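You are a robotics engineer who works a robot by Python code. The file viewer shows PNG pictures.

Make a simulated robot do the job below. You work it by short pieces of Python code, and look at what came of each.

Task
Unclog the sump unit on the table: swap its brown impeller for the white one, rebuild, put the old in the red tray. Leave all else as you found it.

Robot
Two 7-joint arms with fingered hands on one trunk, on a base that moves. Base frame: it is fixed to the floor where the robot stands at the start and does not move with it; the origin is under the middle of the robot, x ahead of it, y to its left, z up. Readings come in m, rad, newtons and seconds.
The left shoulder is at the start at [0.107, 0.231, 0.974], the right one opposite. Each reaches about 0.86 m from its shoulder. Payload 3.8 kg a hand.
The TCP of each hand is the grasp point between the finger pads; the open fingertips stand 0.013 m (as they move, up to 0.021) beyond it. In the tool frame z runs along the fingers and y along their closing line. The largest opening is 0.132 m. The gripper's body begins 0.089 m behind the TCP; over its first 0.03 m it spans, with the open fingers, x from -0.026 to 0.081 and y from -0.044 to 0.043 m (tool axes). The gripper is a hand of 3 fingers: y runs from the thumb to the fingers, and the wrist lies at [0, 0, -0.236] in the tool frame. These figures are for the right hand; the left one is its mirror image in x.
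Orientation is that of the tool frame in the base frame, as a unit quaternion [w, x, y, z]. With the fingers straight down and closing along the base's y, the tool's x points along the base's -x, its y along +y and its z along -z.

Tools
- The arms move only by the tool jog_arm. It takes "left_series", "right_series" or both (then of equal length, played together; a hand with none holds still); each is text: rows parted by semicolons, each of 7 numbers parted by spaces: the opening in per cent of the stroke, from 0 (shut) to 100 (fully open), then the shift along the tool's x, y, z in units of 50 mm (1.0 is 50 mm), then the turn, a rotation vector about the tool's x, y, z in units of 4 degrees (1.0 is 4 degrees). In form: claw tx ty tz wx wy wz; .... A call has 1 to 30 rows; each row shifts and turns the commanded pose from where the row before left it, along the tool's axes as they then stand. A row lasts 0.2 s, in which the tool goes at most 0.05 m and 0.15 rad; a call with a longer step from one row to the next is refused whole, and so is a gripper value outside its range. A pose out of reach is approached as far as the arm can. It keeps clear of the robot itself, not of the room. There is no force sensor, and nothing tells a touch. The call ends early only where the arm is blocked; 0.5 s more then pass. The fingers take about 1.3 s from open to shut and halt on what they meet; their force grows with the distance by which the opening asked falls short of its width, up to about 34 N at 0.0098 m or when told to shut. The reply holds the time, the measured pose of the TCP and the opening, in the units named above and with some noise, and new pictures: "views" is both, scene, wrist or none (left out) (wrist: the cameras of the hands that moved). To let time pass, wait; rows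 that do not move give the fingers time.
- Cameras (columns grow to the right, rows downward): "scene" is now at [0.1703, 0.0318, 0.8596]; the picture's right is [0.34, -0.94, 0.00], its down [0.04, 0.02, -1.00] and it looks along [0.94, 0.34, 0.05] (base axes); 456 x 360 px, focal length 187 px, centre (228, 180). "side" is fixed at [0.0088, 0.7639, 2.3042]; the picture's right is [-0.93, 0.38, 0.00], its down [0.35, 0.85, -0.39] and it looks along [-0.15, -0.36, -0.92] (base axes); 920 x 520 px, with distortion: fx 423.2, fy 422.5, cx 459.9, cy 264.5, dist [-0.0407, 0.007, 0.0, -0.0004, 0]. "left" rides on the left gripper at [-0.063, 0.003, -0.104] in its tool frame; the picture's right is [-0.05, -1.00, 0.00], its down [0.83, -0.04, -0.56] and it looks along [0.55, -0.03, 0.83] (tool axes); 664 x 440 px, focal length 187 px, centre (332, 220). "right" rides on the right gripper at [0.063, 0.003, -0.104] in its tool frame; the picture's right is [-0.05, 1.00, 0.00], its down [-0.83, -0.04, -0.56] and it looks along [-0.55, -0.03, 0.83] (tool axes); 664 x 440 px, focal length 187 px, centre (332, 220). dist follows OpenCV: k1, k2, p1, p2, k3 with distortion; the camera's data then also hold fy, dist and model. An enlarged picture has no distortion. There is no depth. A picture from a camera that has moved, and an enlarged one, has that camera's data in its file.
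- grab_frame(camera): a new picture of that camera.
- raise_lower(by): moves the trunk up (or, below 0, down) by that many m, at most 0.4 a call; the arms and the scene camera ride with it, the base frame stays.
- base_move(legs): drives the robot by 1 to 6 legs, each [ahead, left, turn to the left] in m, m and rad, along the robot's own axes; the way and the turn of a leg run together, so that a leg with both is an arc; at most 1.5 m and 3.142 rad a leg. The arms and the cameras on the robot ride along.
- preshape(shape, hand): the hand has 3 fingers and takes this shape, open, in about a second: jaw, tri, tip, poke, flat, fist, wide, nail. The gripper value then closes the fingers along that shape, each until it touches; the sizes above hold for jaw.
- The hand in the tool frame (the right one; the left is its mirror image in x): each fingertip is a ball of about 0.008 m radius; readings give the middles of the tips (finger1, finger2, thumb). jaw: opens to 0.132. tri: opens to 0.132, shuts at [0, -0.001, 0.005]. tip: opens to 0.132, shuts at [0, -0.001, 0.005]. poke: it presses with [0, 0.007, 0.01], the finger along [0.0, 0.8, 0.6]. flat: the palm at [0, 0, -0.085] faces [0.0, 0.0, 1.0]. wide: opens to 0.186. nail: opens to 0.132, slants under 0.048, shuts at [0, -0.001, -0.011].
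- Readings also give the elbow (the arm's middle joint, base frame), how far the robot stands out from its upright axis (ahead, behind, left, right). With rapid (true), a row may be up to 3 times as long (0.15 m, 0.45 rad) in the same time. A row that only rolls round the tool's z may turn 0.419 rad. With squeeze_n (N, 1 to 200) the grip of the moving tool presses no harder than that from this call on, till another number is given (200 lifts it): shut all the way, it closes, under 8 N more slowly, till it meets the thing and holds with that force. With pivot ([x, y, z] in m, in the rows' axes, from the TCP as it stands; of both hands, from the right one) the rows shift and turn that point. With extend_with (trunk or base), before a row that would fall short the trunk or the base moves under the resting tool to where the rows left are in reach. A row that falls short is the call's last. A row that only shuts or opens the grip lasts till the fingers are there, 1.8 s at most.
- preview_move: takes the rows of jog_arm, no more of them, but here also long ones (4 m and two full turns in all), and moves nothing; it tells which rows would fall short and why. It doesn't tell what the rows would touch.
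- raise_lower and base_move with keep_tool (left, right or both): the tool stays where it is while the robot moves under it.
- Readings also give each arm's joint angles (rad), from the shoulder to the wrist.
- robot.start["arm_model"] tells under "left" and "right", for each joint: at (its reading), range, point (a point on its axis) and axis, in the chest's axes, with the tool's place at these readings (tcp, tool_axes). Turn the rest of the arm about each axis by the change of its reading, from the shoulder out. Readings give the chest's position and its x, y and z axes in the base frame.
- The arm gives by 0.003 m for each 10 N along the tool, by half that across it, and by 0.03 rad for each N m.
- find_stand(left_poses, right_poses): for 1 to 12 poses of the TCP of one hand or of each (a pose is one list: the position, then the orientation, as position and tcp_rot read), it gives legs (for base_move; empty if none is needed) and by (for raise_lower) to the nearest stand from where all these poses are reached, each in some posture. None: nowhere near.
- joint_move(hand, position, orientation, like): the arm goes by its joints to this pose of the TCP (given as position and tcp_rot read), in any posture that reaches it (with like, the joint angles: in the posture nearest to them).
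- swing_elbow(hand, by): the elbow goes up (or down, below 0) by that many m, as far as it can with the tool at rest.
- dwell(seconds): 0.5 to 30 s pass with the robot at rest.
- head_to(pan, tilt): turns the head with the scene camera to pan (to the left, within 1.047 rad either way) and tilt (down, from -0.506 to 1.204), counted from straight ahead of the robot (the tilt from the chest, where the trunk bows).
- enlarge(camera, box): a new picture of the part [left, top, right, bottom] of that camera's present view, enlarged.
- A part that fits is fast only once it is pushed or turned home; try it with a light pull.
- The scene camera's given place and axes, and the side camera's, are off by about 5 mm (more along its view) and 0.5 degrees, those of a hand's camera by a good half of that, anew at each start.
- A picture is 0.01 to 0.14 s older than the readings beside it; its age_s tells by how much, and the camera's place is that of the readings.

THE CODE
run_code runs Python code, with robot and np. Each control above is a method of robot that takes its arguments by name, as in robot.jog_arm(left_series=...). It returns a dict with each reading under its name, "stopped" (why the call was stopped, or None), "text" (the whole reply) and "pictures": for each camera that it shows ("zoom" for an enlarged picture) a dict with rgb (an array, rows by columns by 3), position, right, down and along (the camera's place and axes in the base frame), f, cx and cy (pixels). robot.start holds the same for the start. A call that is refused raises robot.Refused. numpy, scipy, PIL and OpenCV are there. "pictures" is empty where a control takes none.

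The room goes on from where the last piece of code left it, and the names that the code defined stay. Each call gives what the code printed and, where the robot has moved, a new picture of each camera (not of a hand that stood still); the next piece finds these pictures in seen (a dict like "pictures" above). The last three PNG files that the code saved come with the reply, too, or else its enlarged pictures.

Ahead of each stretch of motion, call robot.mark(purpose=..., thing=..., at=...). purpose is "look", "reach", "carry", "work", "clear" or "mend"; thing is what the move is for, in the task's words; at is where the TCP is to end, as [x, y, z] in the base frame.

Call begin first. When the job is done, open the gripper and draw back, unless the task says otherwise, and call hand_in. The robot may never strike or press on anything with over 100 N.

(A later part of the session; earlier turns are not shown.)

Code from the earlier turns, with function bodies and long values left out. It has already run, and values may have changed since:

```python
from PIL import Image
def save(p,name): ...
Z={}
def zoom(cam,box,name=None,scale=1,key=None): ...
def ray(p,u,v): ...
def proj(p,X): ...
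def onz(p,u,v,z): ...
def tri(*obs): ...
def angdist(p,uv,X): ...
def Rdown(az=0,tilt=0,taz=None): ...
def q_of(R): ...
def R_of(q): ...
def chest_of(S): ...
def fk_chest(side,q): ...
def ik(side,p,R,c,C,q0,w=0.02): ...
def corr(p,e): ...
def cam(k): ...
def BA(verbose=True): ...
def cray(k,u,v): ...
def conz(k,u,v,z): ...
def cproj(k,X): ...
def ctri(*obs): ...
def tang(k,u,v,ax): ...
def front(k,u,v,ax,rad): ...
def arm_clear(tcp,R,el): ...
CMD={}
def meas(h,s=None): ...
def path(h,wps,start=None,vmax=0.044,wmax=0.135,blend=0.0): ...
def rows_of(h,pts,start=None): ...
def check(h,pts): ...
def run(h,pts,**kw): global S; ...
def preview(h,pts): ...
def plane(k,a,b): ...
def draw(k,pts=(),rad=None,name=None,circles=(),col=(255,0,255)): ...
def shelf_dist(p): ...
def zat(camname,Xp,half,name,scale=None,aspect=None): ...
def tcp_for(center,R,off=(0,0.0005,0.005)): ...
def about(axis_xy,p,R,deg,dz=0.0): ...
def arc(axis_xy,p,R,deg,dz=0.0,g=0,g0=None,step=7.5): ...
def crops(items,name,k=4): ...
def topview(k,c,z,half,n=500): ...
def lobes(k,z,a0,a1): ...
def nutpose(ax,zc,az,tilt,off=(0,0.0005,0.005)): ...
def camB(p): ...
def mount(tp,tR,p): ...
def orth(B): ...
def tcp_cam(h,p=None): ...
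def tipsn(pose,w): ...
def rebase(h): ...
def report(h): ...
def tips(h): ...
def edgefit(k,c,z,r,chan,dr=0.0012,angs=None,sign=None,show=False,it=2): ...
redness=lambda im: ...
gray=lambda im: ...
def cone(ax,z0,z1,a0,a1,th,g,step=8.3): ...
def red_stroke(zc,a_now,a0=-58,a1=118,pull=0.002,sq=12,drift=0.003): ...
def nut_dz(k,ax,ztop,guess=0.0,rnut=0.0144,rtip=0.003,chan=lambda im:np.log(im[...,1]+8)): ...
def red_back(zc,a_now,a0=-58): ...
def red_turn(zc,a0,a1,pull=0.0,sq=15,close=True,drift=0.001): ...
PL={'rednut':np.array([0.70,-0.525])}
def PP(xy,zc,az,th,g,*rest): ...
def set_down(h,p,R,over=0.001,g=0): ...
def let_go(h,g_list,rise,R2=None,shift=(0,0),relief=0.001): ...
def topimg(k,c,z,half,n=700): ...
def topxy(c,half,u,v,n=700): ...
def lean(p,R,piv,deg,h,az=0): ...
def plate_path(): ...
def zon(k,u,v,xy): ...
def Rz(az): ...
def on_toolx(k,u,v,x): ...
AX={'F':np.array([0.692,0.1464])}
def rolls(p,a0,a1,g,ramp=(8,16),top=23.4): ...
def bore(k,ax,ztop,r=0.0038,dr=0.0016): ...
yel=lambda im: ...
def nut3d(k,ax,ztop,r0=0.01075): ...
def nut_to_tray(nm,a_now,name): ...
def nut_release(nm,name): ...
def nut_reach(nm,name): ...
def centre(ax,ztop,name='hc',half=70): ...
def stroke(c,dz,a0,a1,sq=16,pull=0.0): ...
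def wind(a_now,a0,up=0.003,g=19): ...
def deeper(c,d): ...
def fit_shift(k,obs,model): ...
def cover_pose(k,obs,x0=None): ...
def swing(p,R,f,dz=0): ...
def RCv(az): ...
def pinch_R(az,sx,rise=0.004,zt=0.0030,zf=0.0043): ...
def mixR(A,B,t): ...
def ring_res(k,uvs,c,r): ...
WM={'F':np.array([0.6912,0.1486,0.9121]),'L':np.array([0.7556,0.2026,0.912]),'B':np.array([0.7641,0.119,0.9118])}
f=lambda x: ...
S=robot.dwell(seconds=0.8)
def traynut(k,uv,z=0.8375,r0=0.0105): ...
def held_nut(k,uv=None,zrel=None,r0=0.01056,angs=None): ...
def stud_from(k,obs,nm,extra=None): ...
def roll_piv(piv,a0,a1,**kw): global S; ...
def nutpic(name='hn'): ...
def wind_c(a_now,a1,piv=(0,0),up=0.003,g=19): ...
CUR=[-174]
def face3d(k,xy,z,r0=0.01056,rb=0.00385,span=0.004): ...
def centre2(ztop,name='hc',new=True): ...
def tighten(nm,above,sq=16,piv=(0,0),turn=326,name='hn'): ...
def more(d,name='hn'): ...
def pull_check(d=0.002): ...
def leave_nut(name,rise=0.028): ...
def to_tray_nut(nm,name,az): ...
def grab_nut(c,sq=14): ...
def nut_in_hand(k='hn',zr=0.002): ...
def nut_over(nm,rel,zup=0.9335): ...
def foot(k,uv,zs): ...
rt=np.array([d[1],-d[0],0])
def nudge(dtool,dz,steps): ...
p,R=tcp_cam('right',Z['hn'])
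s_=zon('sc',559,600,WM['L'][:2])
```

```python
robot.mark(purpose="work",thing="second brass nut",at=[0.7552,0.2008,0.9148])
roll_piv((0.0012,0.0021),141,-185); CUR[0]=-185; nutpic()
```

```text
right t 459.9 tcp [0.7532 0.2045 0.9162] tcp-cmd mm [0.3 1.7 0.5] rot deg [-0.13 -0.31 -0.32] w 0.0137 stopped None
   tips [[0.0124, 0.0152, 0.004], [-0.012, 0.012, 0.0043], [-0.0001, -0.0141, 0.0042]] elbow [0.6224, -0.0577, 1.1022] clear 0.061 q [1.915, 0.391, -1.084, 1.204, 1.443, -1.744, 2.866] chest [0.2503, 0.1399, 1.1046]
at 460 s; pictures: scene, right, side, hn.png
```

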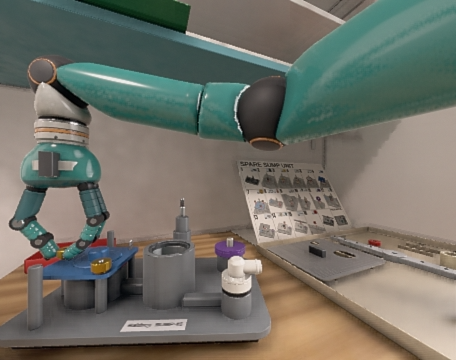

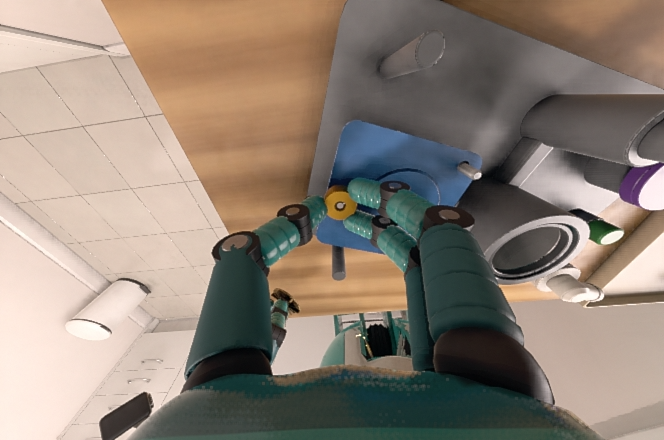

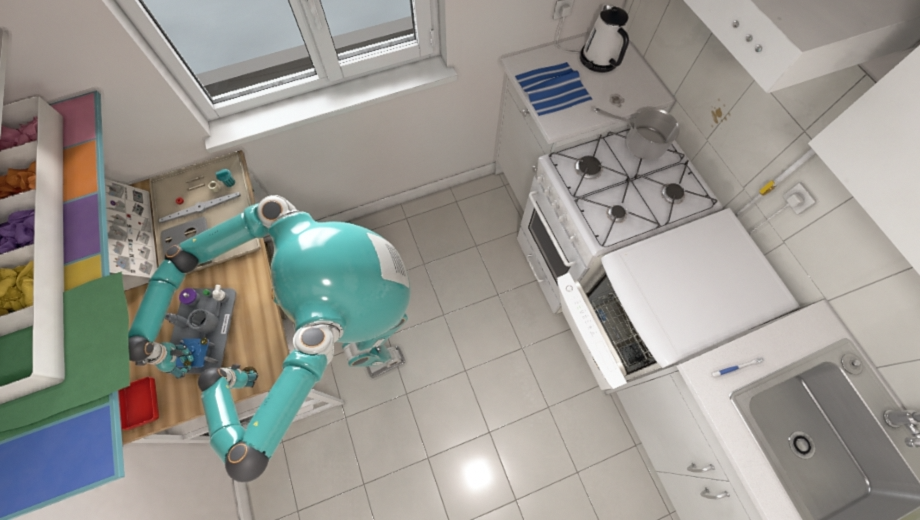

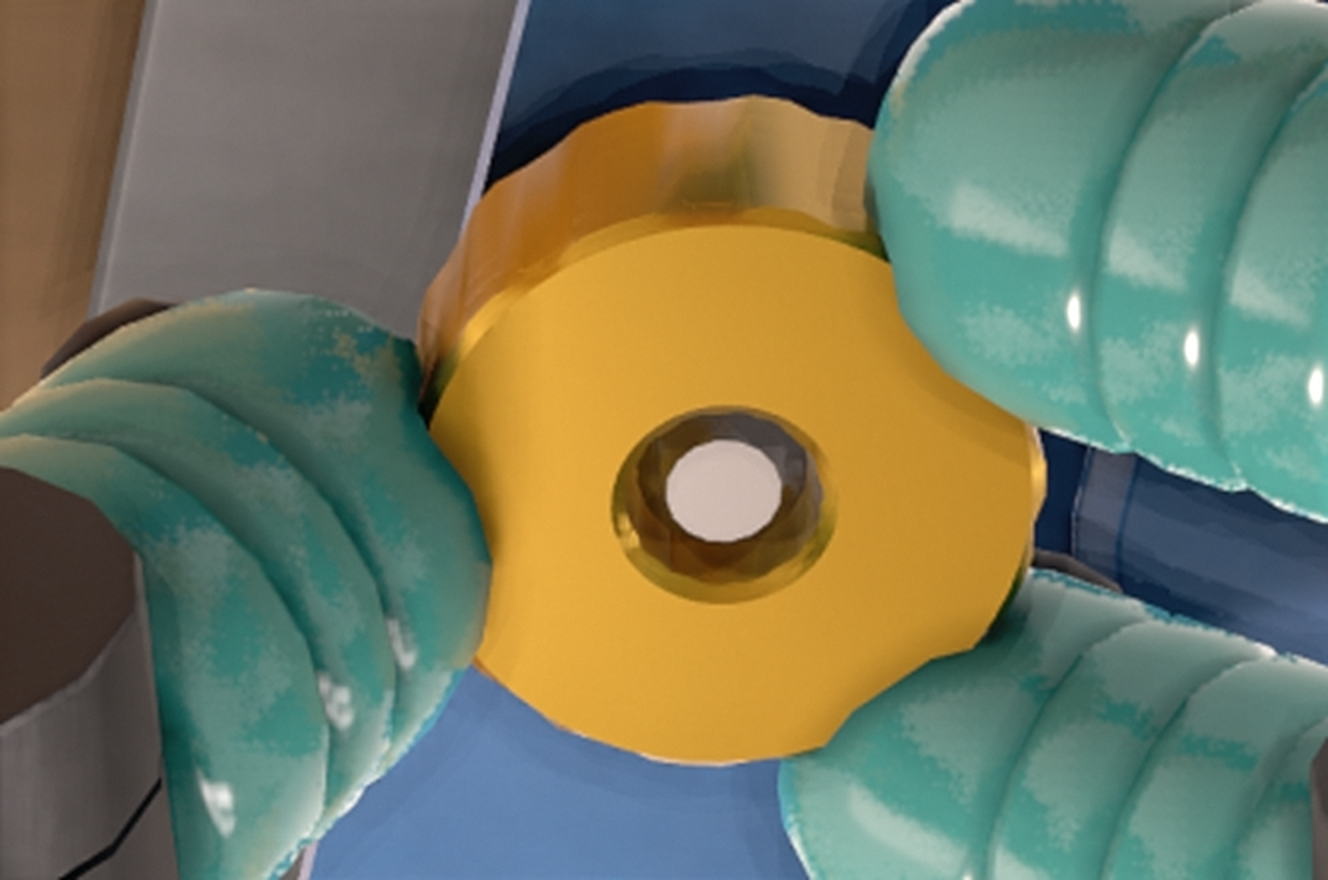

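```python
tighten('L',0.001,piv=(0.0014,0.0022),name='h2')
tighten('L',0.0001,piv=(0,0),name='h3')
```

```text
right t 464.6 tcp [0.7547 0.1996 0.9173] tcp-cmd mm [ 0.6 -0.9 -1.4] rot deg [ 0.05 -0.11  0.19] w 0.0238 stopped None
   tips [[0.0121, 0.021, 0.0054], [-0.0121, 0.0204, 0.0064], [-0.0006, -0.0223, 0.0037]] elbow [0.6203, -0.0666, 1.1209] clear 0.060 q [1.969, 0.424, -1.164, 1.21, 1.531, -1.693, -2.831] chest [0.2519, 0.14, 1.1032]
nut at given z, rel tcp mm [ 1.1  0.4 -4.2] by size [ 0.4  1.  -5.7] score 100 px [652. 436.]
right t 470.0 tcp [0.755  0.2015 0.9145] tcp-cmd mm [-0.5  1.2  0.3] rot deg [-0.18 -0.07 -0.05] w 0.0135 stopped None
   tips [[0.0119, 0.0125, 0.0051], [-0.0118, 0.0113, 0.0053], [-0.0004, -0.018, 0.0033]] elbow [0.6199, -0.0599, 1.1012] clear 0.063 q [1.916, 0.393, -1.08, 1.201, 1.443, -1.749, 2.857] chest [0.2508, 0.1397, 1.1049]
right t 475.3 tcp [0.756  0.2009 0.9179] tcp-cmd mm [0.4 0.6 0.8] rot deg [-0.27 -0.44 -0.22] w 0.0242 stopped None
   tips [[0.0127, 0.0205, 0.005], [-0.0122, 0.0202, 0.0058], [-0.0003, -0.0212, 0.0045]] elbow [0.618, -0.0662, 1.1189] clear 0.059 q [1.977, 0.424, -1.176, 1.206, 1.534, -1.688, -2.822] chest [0.2522, 0.1407, 1.1035]
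nut at given z, rel tcp mm [-0.4  0.5 -5.6] by size [-0.3  0.4 -5.5] score 93 px [665. 450.]
right t 479.8 tcp [0.7558 0.2002 0.9145] tcp-cmd mm [ 0.1 -1.1 -0.4] rot deg [-0.07  0.14  0.  ] w 0.0138 stopped None
   tips [[0.0122, 0.0113, 0.0048], [-0.0125, 0.011, 0.0047], [-0.0005, -0.0168, 0.0026]] elbow [0.6211, -0.0639, 1.1027] clear 0.062 q [1.915, 0.393, -1.089, 1.192, 1.45, -1.74, 2.85] chest [0.2514, 0.1397, 1.1052]
at 480 s; pictures: scene, side, h2.png, hc.png, h3.png
```

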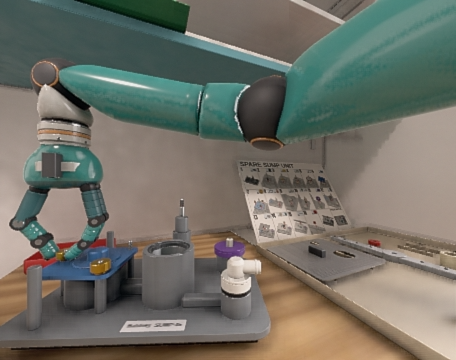

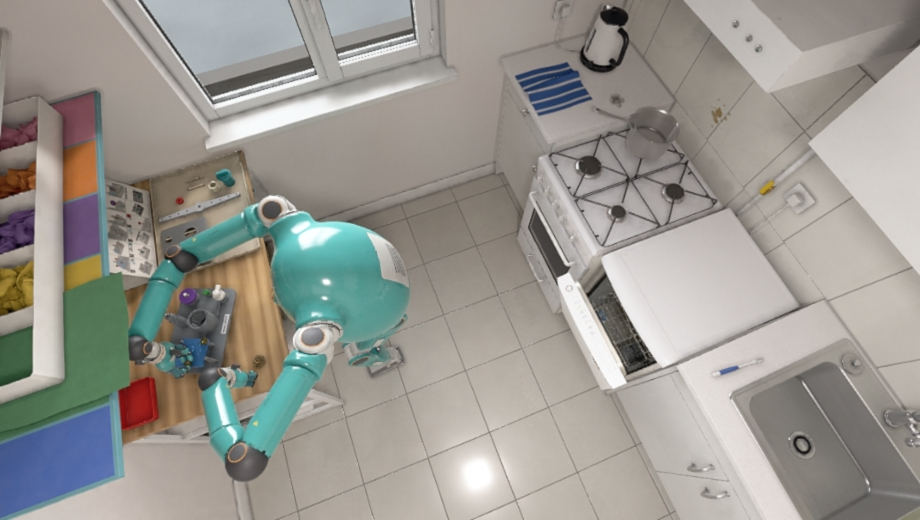

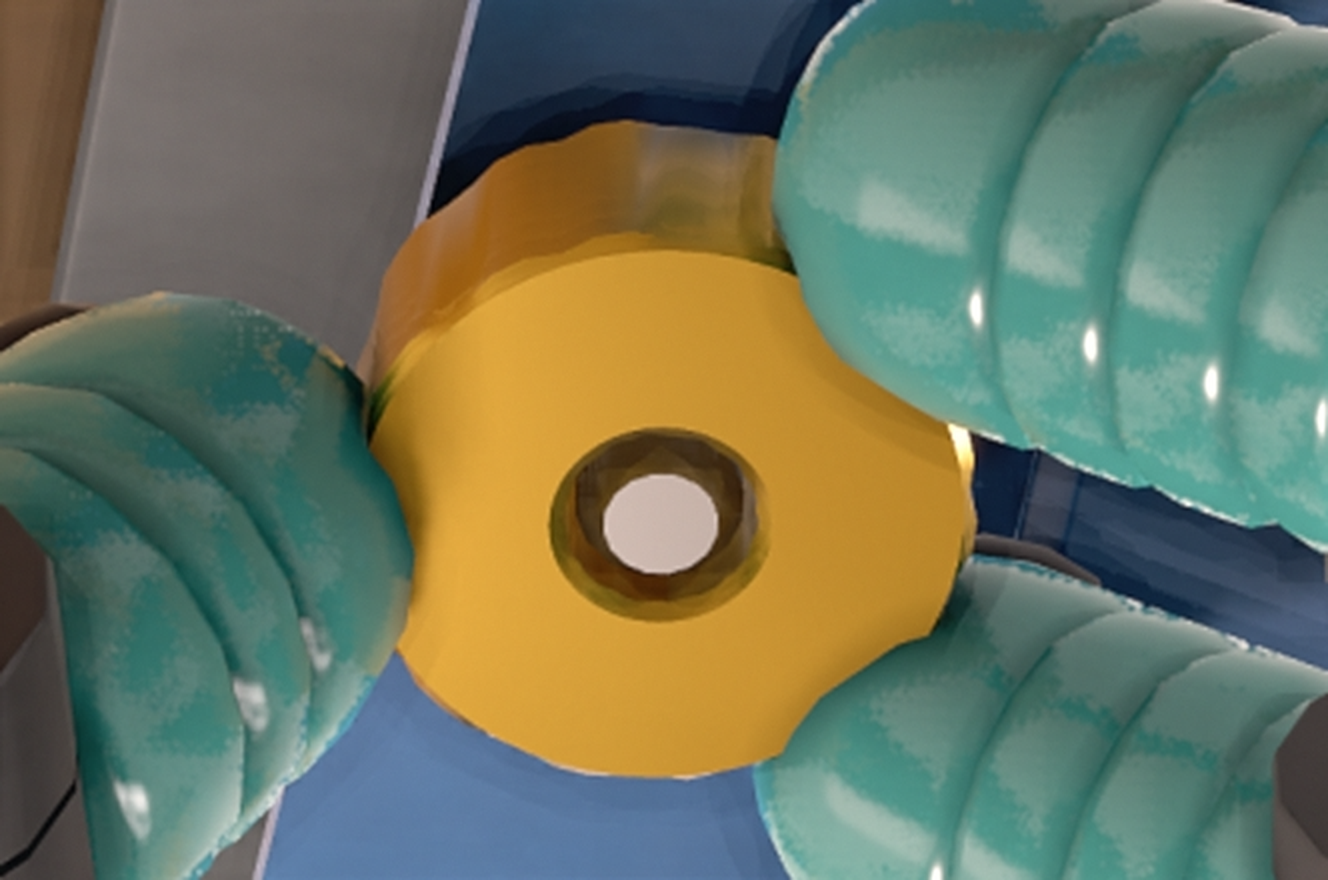

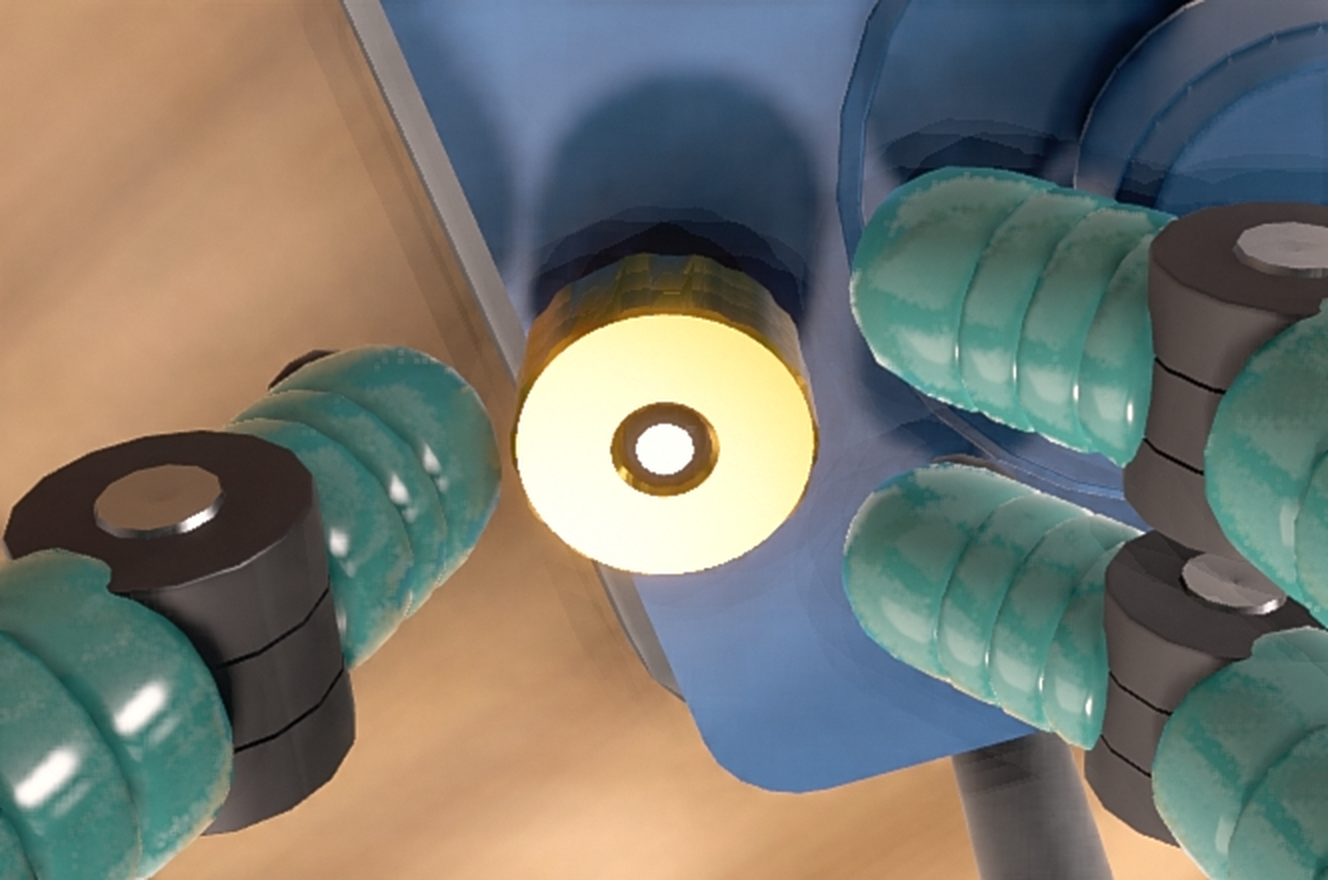

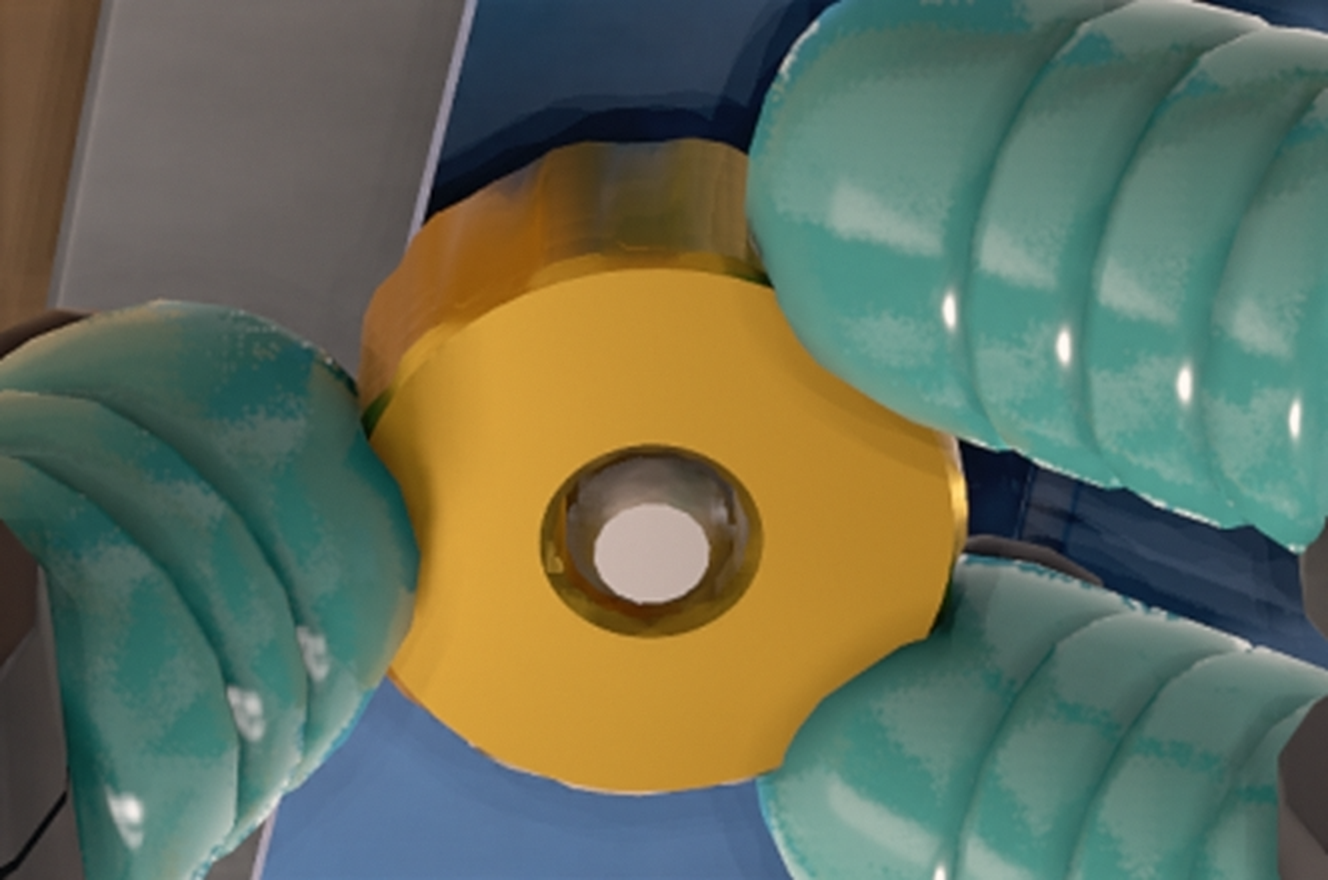

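```python
print(S['left_width'],S['left_fingertips'],S['left_position'])
zoom('side',[200,325,310,400],'sd',1.4)
p_=robot.grab_frame(camera='left')['pictures']['left']; Image.fromarray(p_['rgb']).resize((1328,880)).save('lf.png'); Z['lf']=dict(p_,cam='left')
```

```text
0.0031 [[-0.0117, 0.0098, 0.0051], [0.0126, 0.0093, 0.0043], [0.0005, -0.011, 0.004]] [0.5899, 0.3036, 0.8811]
at 480 s; pictures: sd.png, lf.png
```

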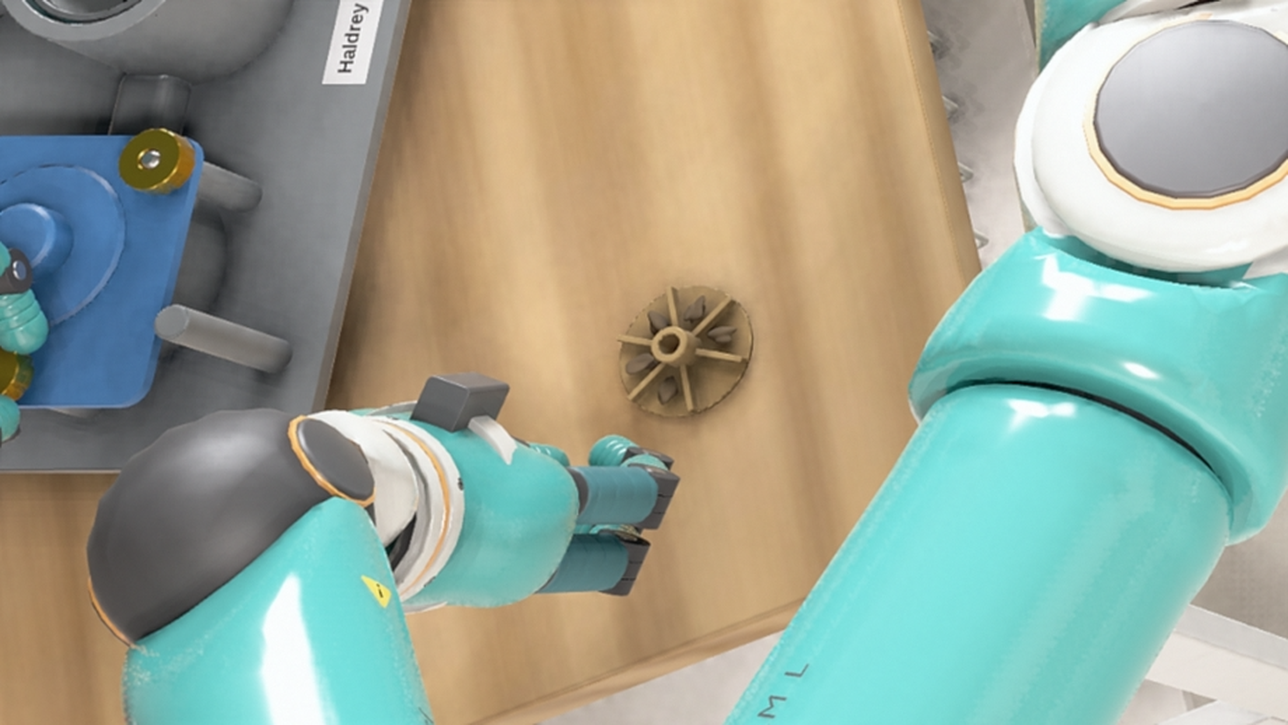

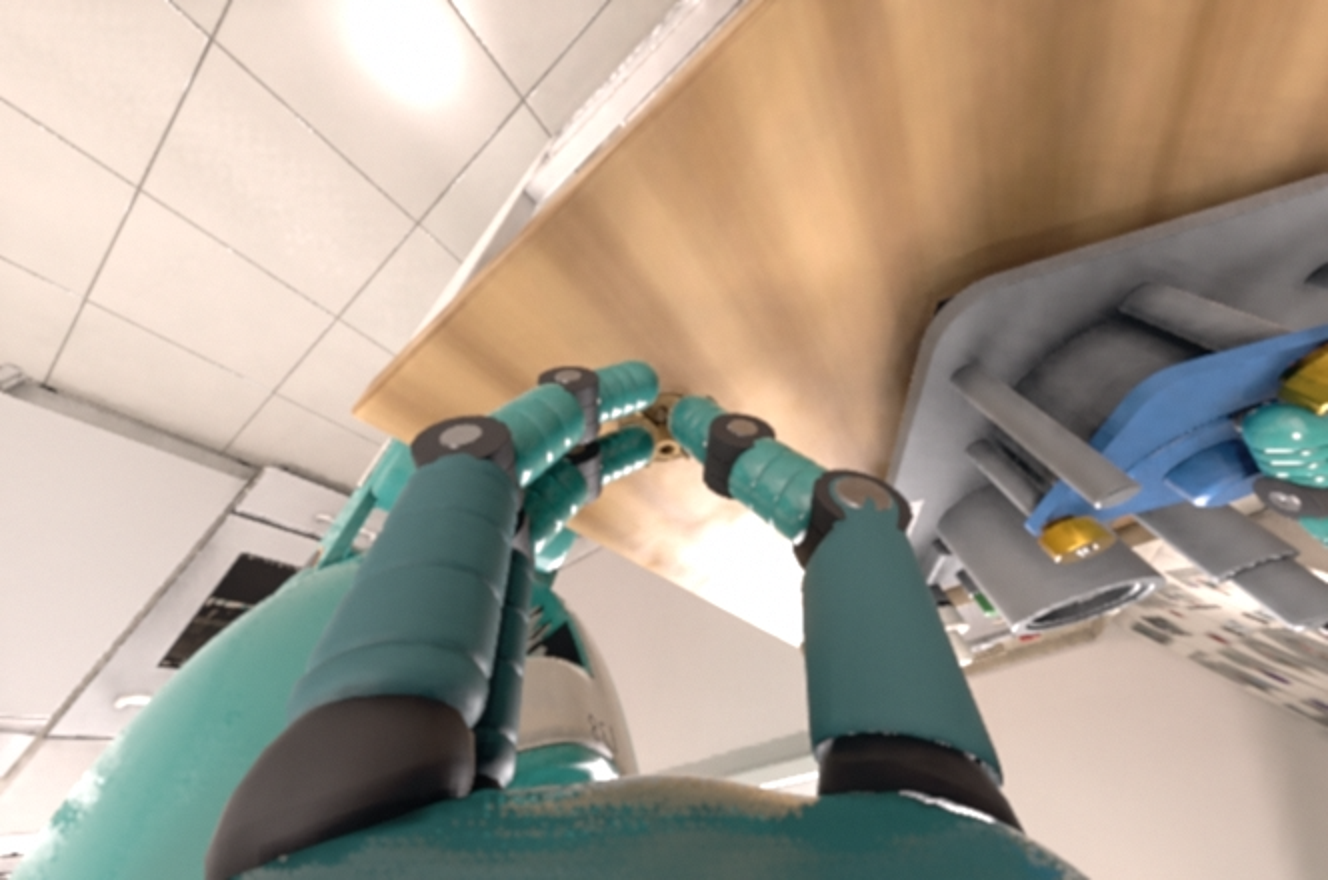

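```python
tighten('L',-0.0007,sq=24,piv=(0,0),turn=165,name='h2')
```

```text
right t 484.5 tcp [0.7554 0.2028 0.9188] tcp-cmd mm [-0.3  1.4  0.9] rot deg [-0.09  0.36  0.3 ] w 0.0246 stopped None
   tips [[0.0121, 0.0202, 0.0049], [-0.0118, 0.0191, 0.0043], [0.0001, -0.0218, 0.0044]] elbow [0.618, -0.064, 1.1187] clear 0.058 q [1.965, 0.414, -1.161, 1.19, 1.529, -1.698, -2.841] chest [0.2504, 0.14, 1.1041]
nut at given z, rel tcp mm [ 0.1 -0.2 -7.3] by size [ 0.4 -0.4 -6.8] score 98 px [666. 437.]
right t 487.4 tcp [0.7567 0.2009 0.9135] tcp-cmd mm [ 1.1 -1.6 -1.6] rot deg [ 0.16 -0.22 -0.41] w 0.0149 stopped None
   tips [[0.012, 0.0122, 0.0056], [-0.0119, 0.0102, 0.0054], [-0.001, -0.0178, 0.0028]] elbow [0.6202, -0.0639, 1.1121] clear 0.063 q [1.939, 0.414, -1.138, 1.206, 1.492, -1.7, 0.054] chest [0.2507, 0.1402, 1.1046]
at 487 s; pictures: scene, right, side, hc.png, h2.png
```

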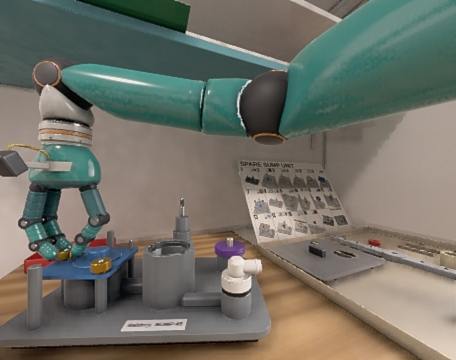

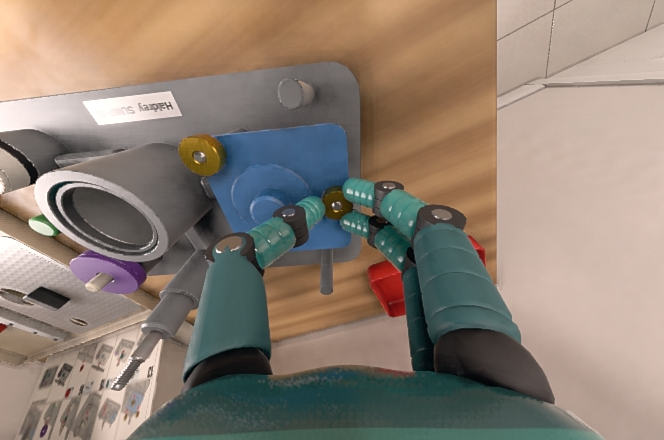

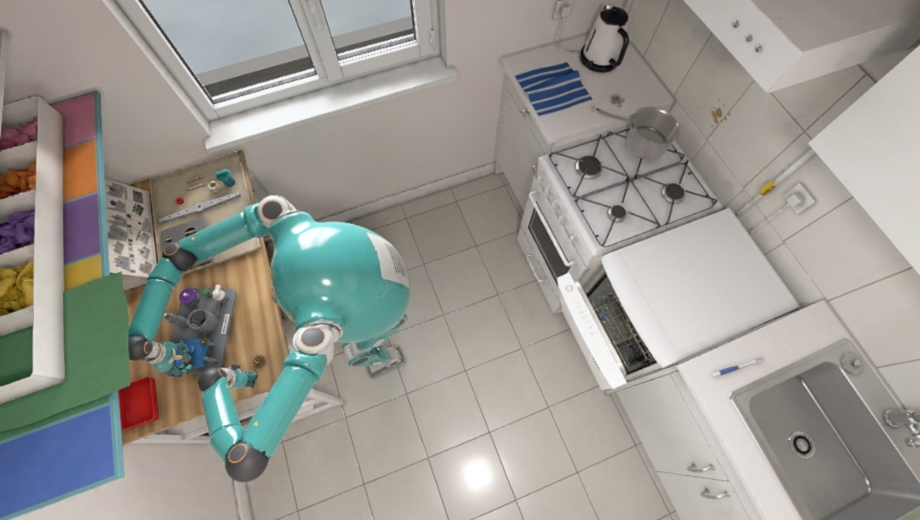

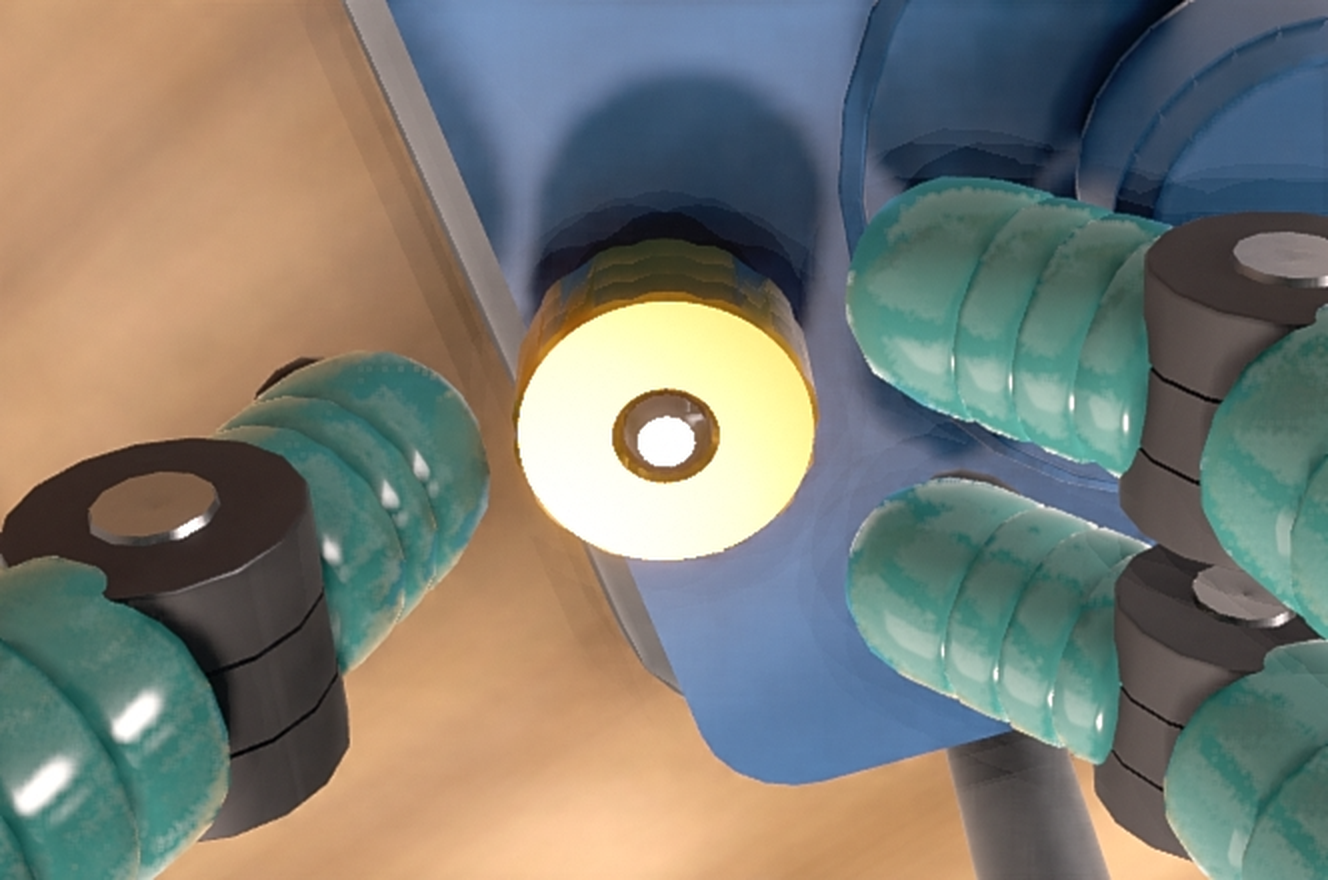

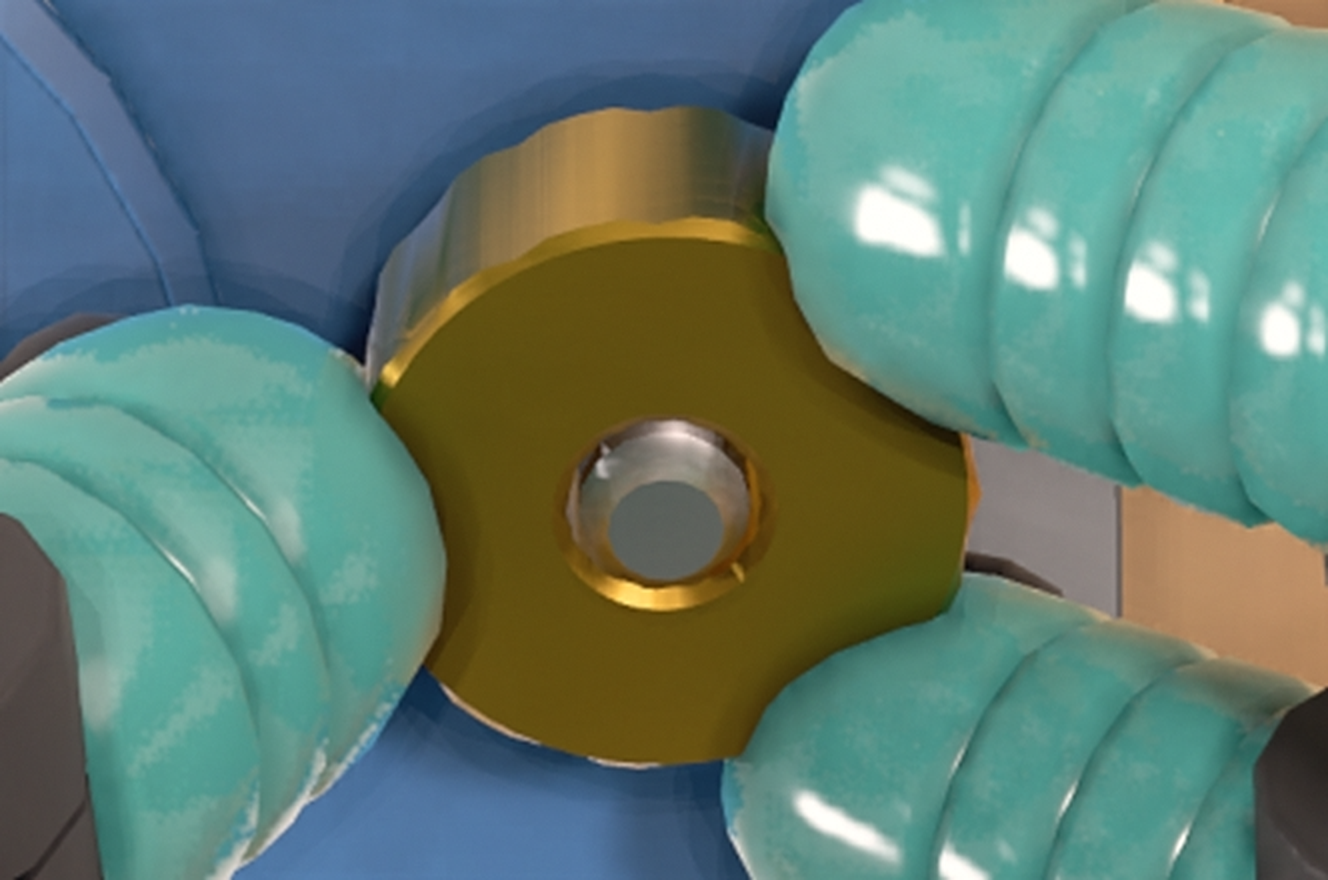

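```python
more(15)
```

```text
right t 488.2 tcp [0.7568 0.2007 0.9142] tcp-cmd mm [ 1.1 -1.7 -0.9] rot deg [ 0.56  0.07 -0.48] w 0.0155 stopped None
   tips [[0.012, 0.0122, 0.0056], [-0.0119, 0.0102, 0.0054], [-0.001, -0.0178, 0.0028]] elbow [0.6197, -0.0655, 1.1092] clear 0.063 q [1.932, 0.41, -1.122, 1.203, 1.485, -1.709, 0.312] chest [0.2506, 0.14, 1.1046]
at 488 s; pictures: scene, right, side, hn.png
```

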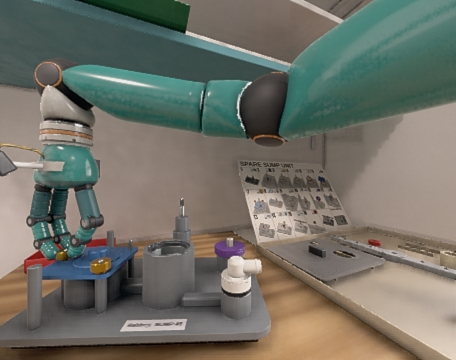

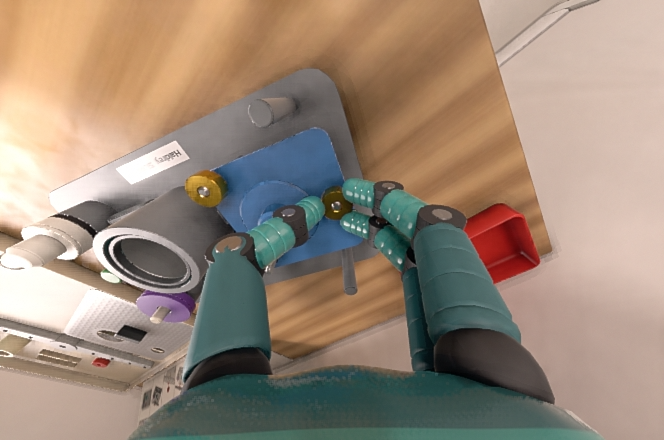

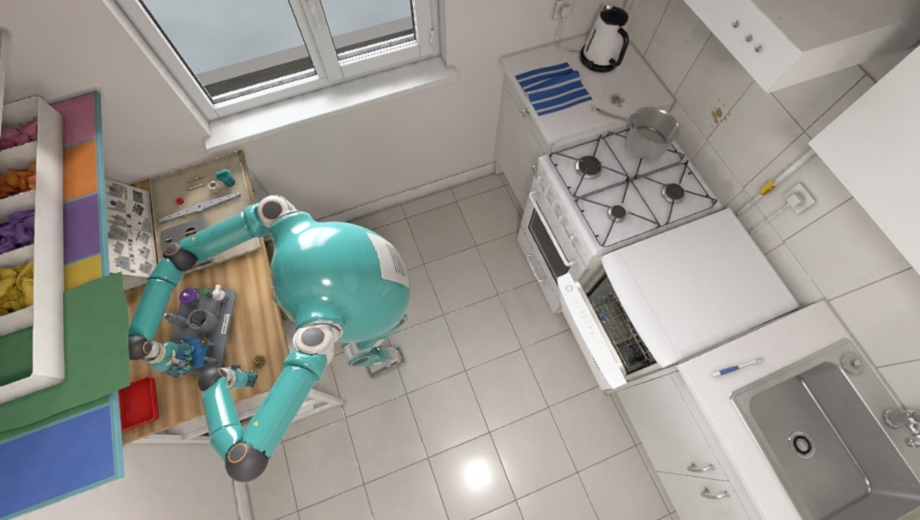

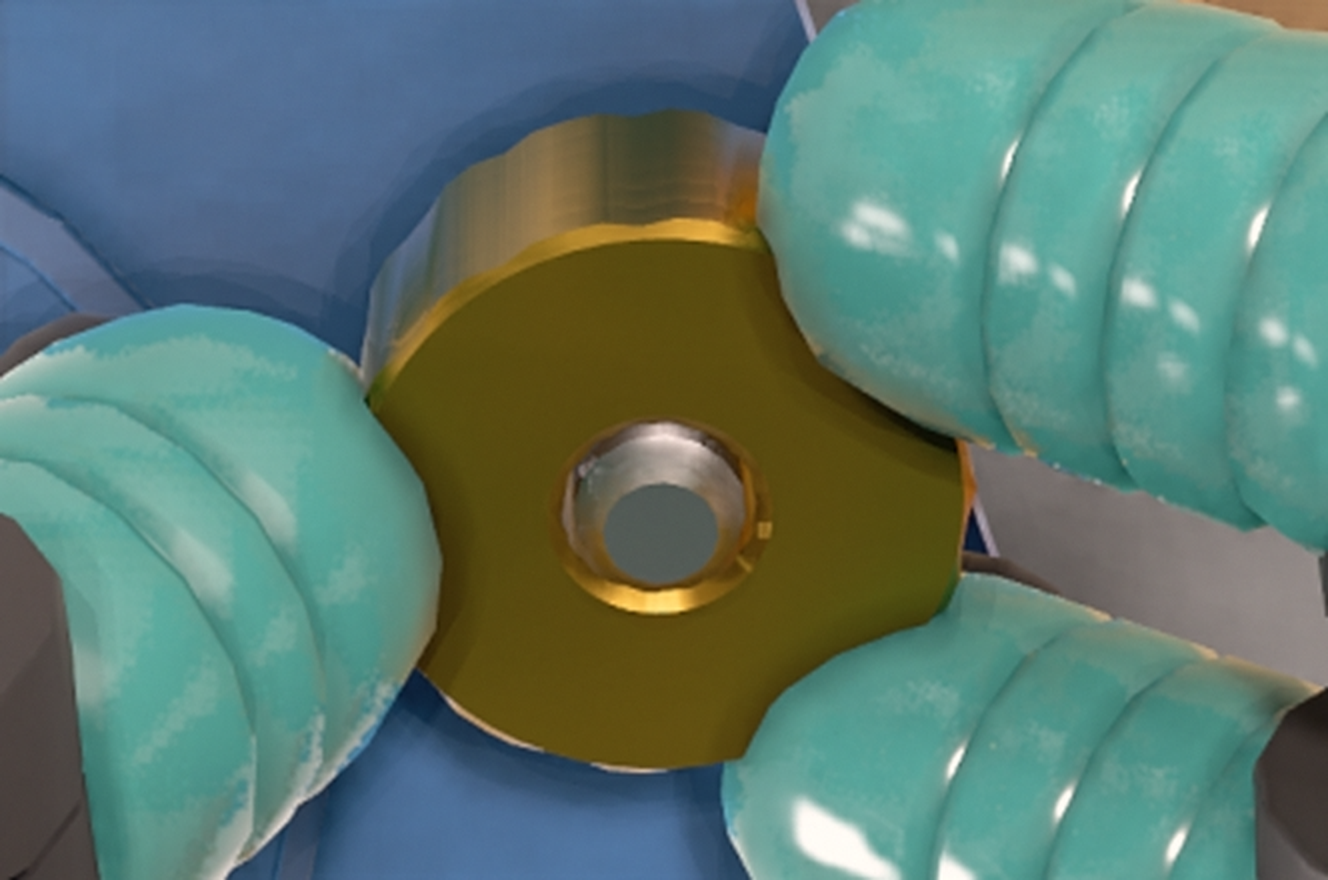

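```python
Z['hA']=Z['hn']; more(32)
```

```text
right t 489.1 tcp [0.7546 0.2025 0.9148] tcp-cmd mm [-1.1 -0.  -0.4] rot deg [0.33 0.1  0.1 ] w 0.0155 stopped None
   tips [[0.0119, 0.0092, 0.0038], [-0.0127, 0.0121, 0.0044], [-0.001, -0.0178, 0.0028]] elbow [0.6207, -0.0625, 1.1101] clear 0.062 q [1.943, 0.41, -1.127, 1.204, 1.492, -1.71, 0.867] chest [0.2519, 0.1418, 1.1038]
at 489 s; pictures: scene, right, side, hn.png
```

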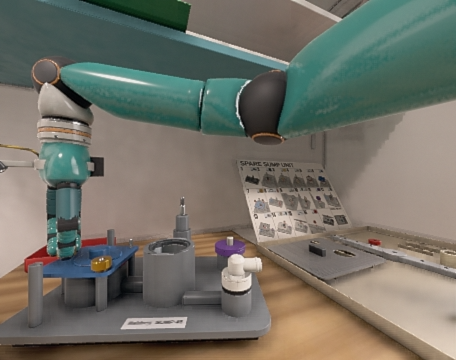

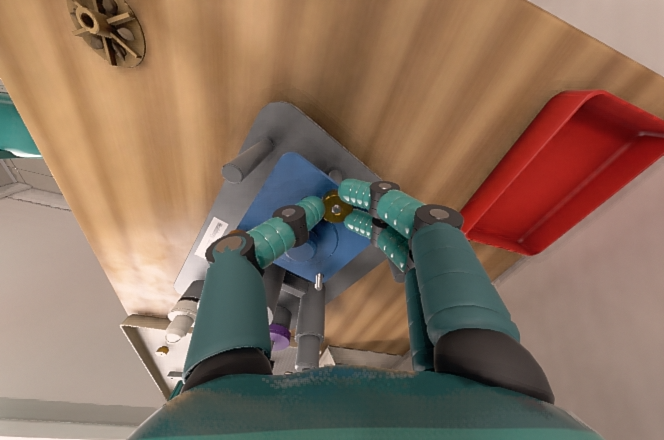

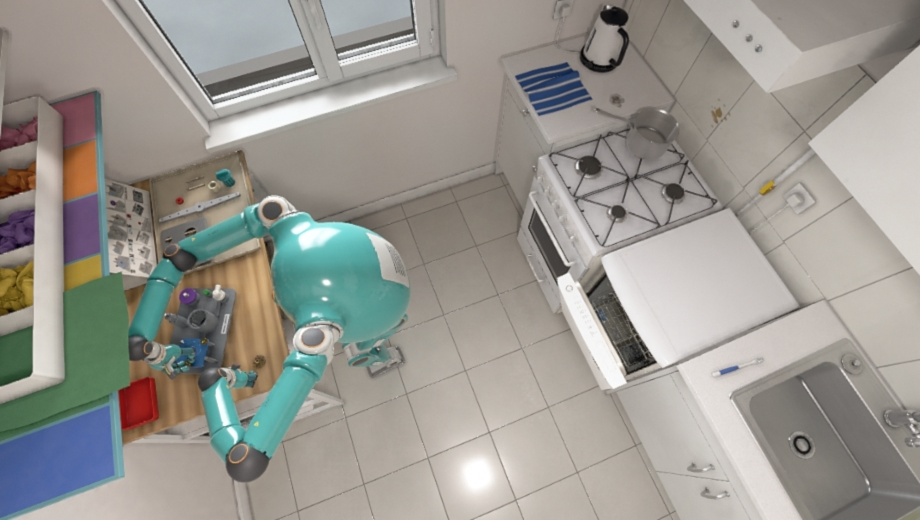

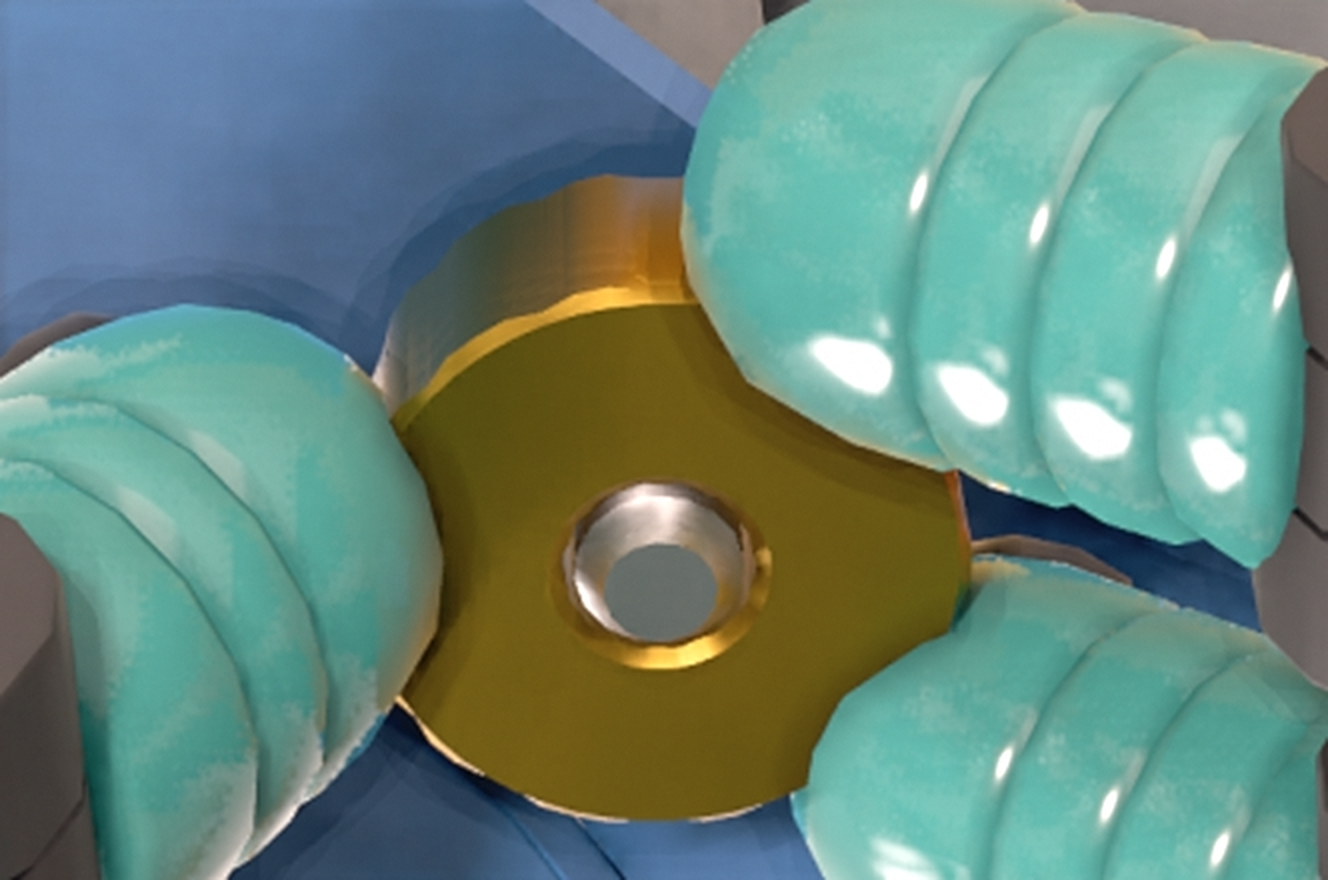

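```python
pull_check(); leave_nut('second brass nut'); rebase('right')
def to_tray_nut(nm,name,az):
    t=PL['n'+nm]; p,R=CMD['right']
    robot.mark(purpose="reach",thing=name,at=[float(t[0]),float(t[1]),0.839])
    W=[((p[0]-0.045,p[1]-0.055,0.958),Rz(az*0.85),22),((0.635,0.0,0.966),Rz(az*0.55),22),((t[0]+0.04,-0.19,0.93),Rz(az*0.2),22),((t[0]+0.003,t[1]+0.006,0.876),Rz(az*0.03),22),((t[0],t[1]-0.002,0.853),Rz(0),22,0.013)]
    pts=path('right',W); assert check('right',pts)>0.01
    run('right',pts)
    return centre2(0.8378)
c=to_tray_nut('B','third brass nut',CUR[0])
zat('scene',np.array([0.725,0.165,0.895]),50,'sc')
```

```text
right t 489.8 tcp [0.7537 0.2027 0.9145] tcp-cmd mm [-1.9  0.2 -2.6] rot deg [ 0.41  0.09 -0.08] w 0.0141 stopped None
   tips [[0.0119, 0.0092, 0.0038], [-0.0115, 0.0136, 0.0051], [-0.001, -0.0178, 0.0028]] elbow [0.622, -0.0638, 1.1105] clear 0.062 q [1.944, 0.41, -1.127, 1.204, 1.492, -1.712, 0.871] chest [0.2521, 0.1417, 1.1039]
right t 491.5 tcp [0.7528 0.1994 0.9443] tcp-cmd mm [ 0.2 -1.1 -0.9] rot deg [ 0.4   0.07 -0.04] w 0.0296 stopped None
   tips [[0.0128, 0.0233, 0.0055], [-0.0117, 0.0229, 0.0046], [-0.0004, -0.0226, 0.0033]] elbow [0.6225, -0.0646, 1.1257] clear 0.033 q [1.981, 0.426, -1.096, 1.211, 1.518, -1.759, 0.878] chest [0.2523, 0.1396, 1.1038]
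rows 16 shelf clearance 0.027 at row 0 ik err 0.0001 q [ 1.02  2.28 -1.11  2.34  1.8  -0.9  -1.15] elbow [ 0.279 -0.374  1.27 ]
right t 495.1 tcp [ 0.5024 -0.303   0.8541] tcp-cmd mm [-4.3  0.4  1.1] rot deg [-0.17 -0.1  -0.26] w 0.0298 stopped None
   tips [[0.0128, 0.0233, 0.0055], [-0.0117, 0.0229, 0.0046], [-0.0004, -0.0226, 0.0033]] elbow [0.2686, -0.385, 1.2522] clear 0.244 q [1.258, 2.25, -1.306, 2.356, 1.733, -0.981, -1.115] chest [0.251, 0.1402, 1.1049]
nut at given z, rel tcp mm [  2.    2.2 -16.3] by size [  2.3   2.2 -16.9] score 59 px [694. 461.]
Traceback (most recent call last):
  File "code190", line 9, in <module>
    c=to_tray_nut('B','third brass nut',CUR[0])
  File "code190", line 8, in to_tray_nut
    return centre2(0.8378)
  File "code169", line 24, in centre2
    assert sc>60 and np.linalg.norm(X-c)<0.004
           ^^^^^^^^^^^^^^^^^^^^^^^^^^^^^^^^^^^
AssertionError
at 495 s; pictures: scene, right, side, hp.png, hc.png
```

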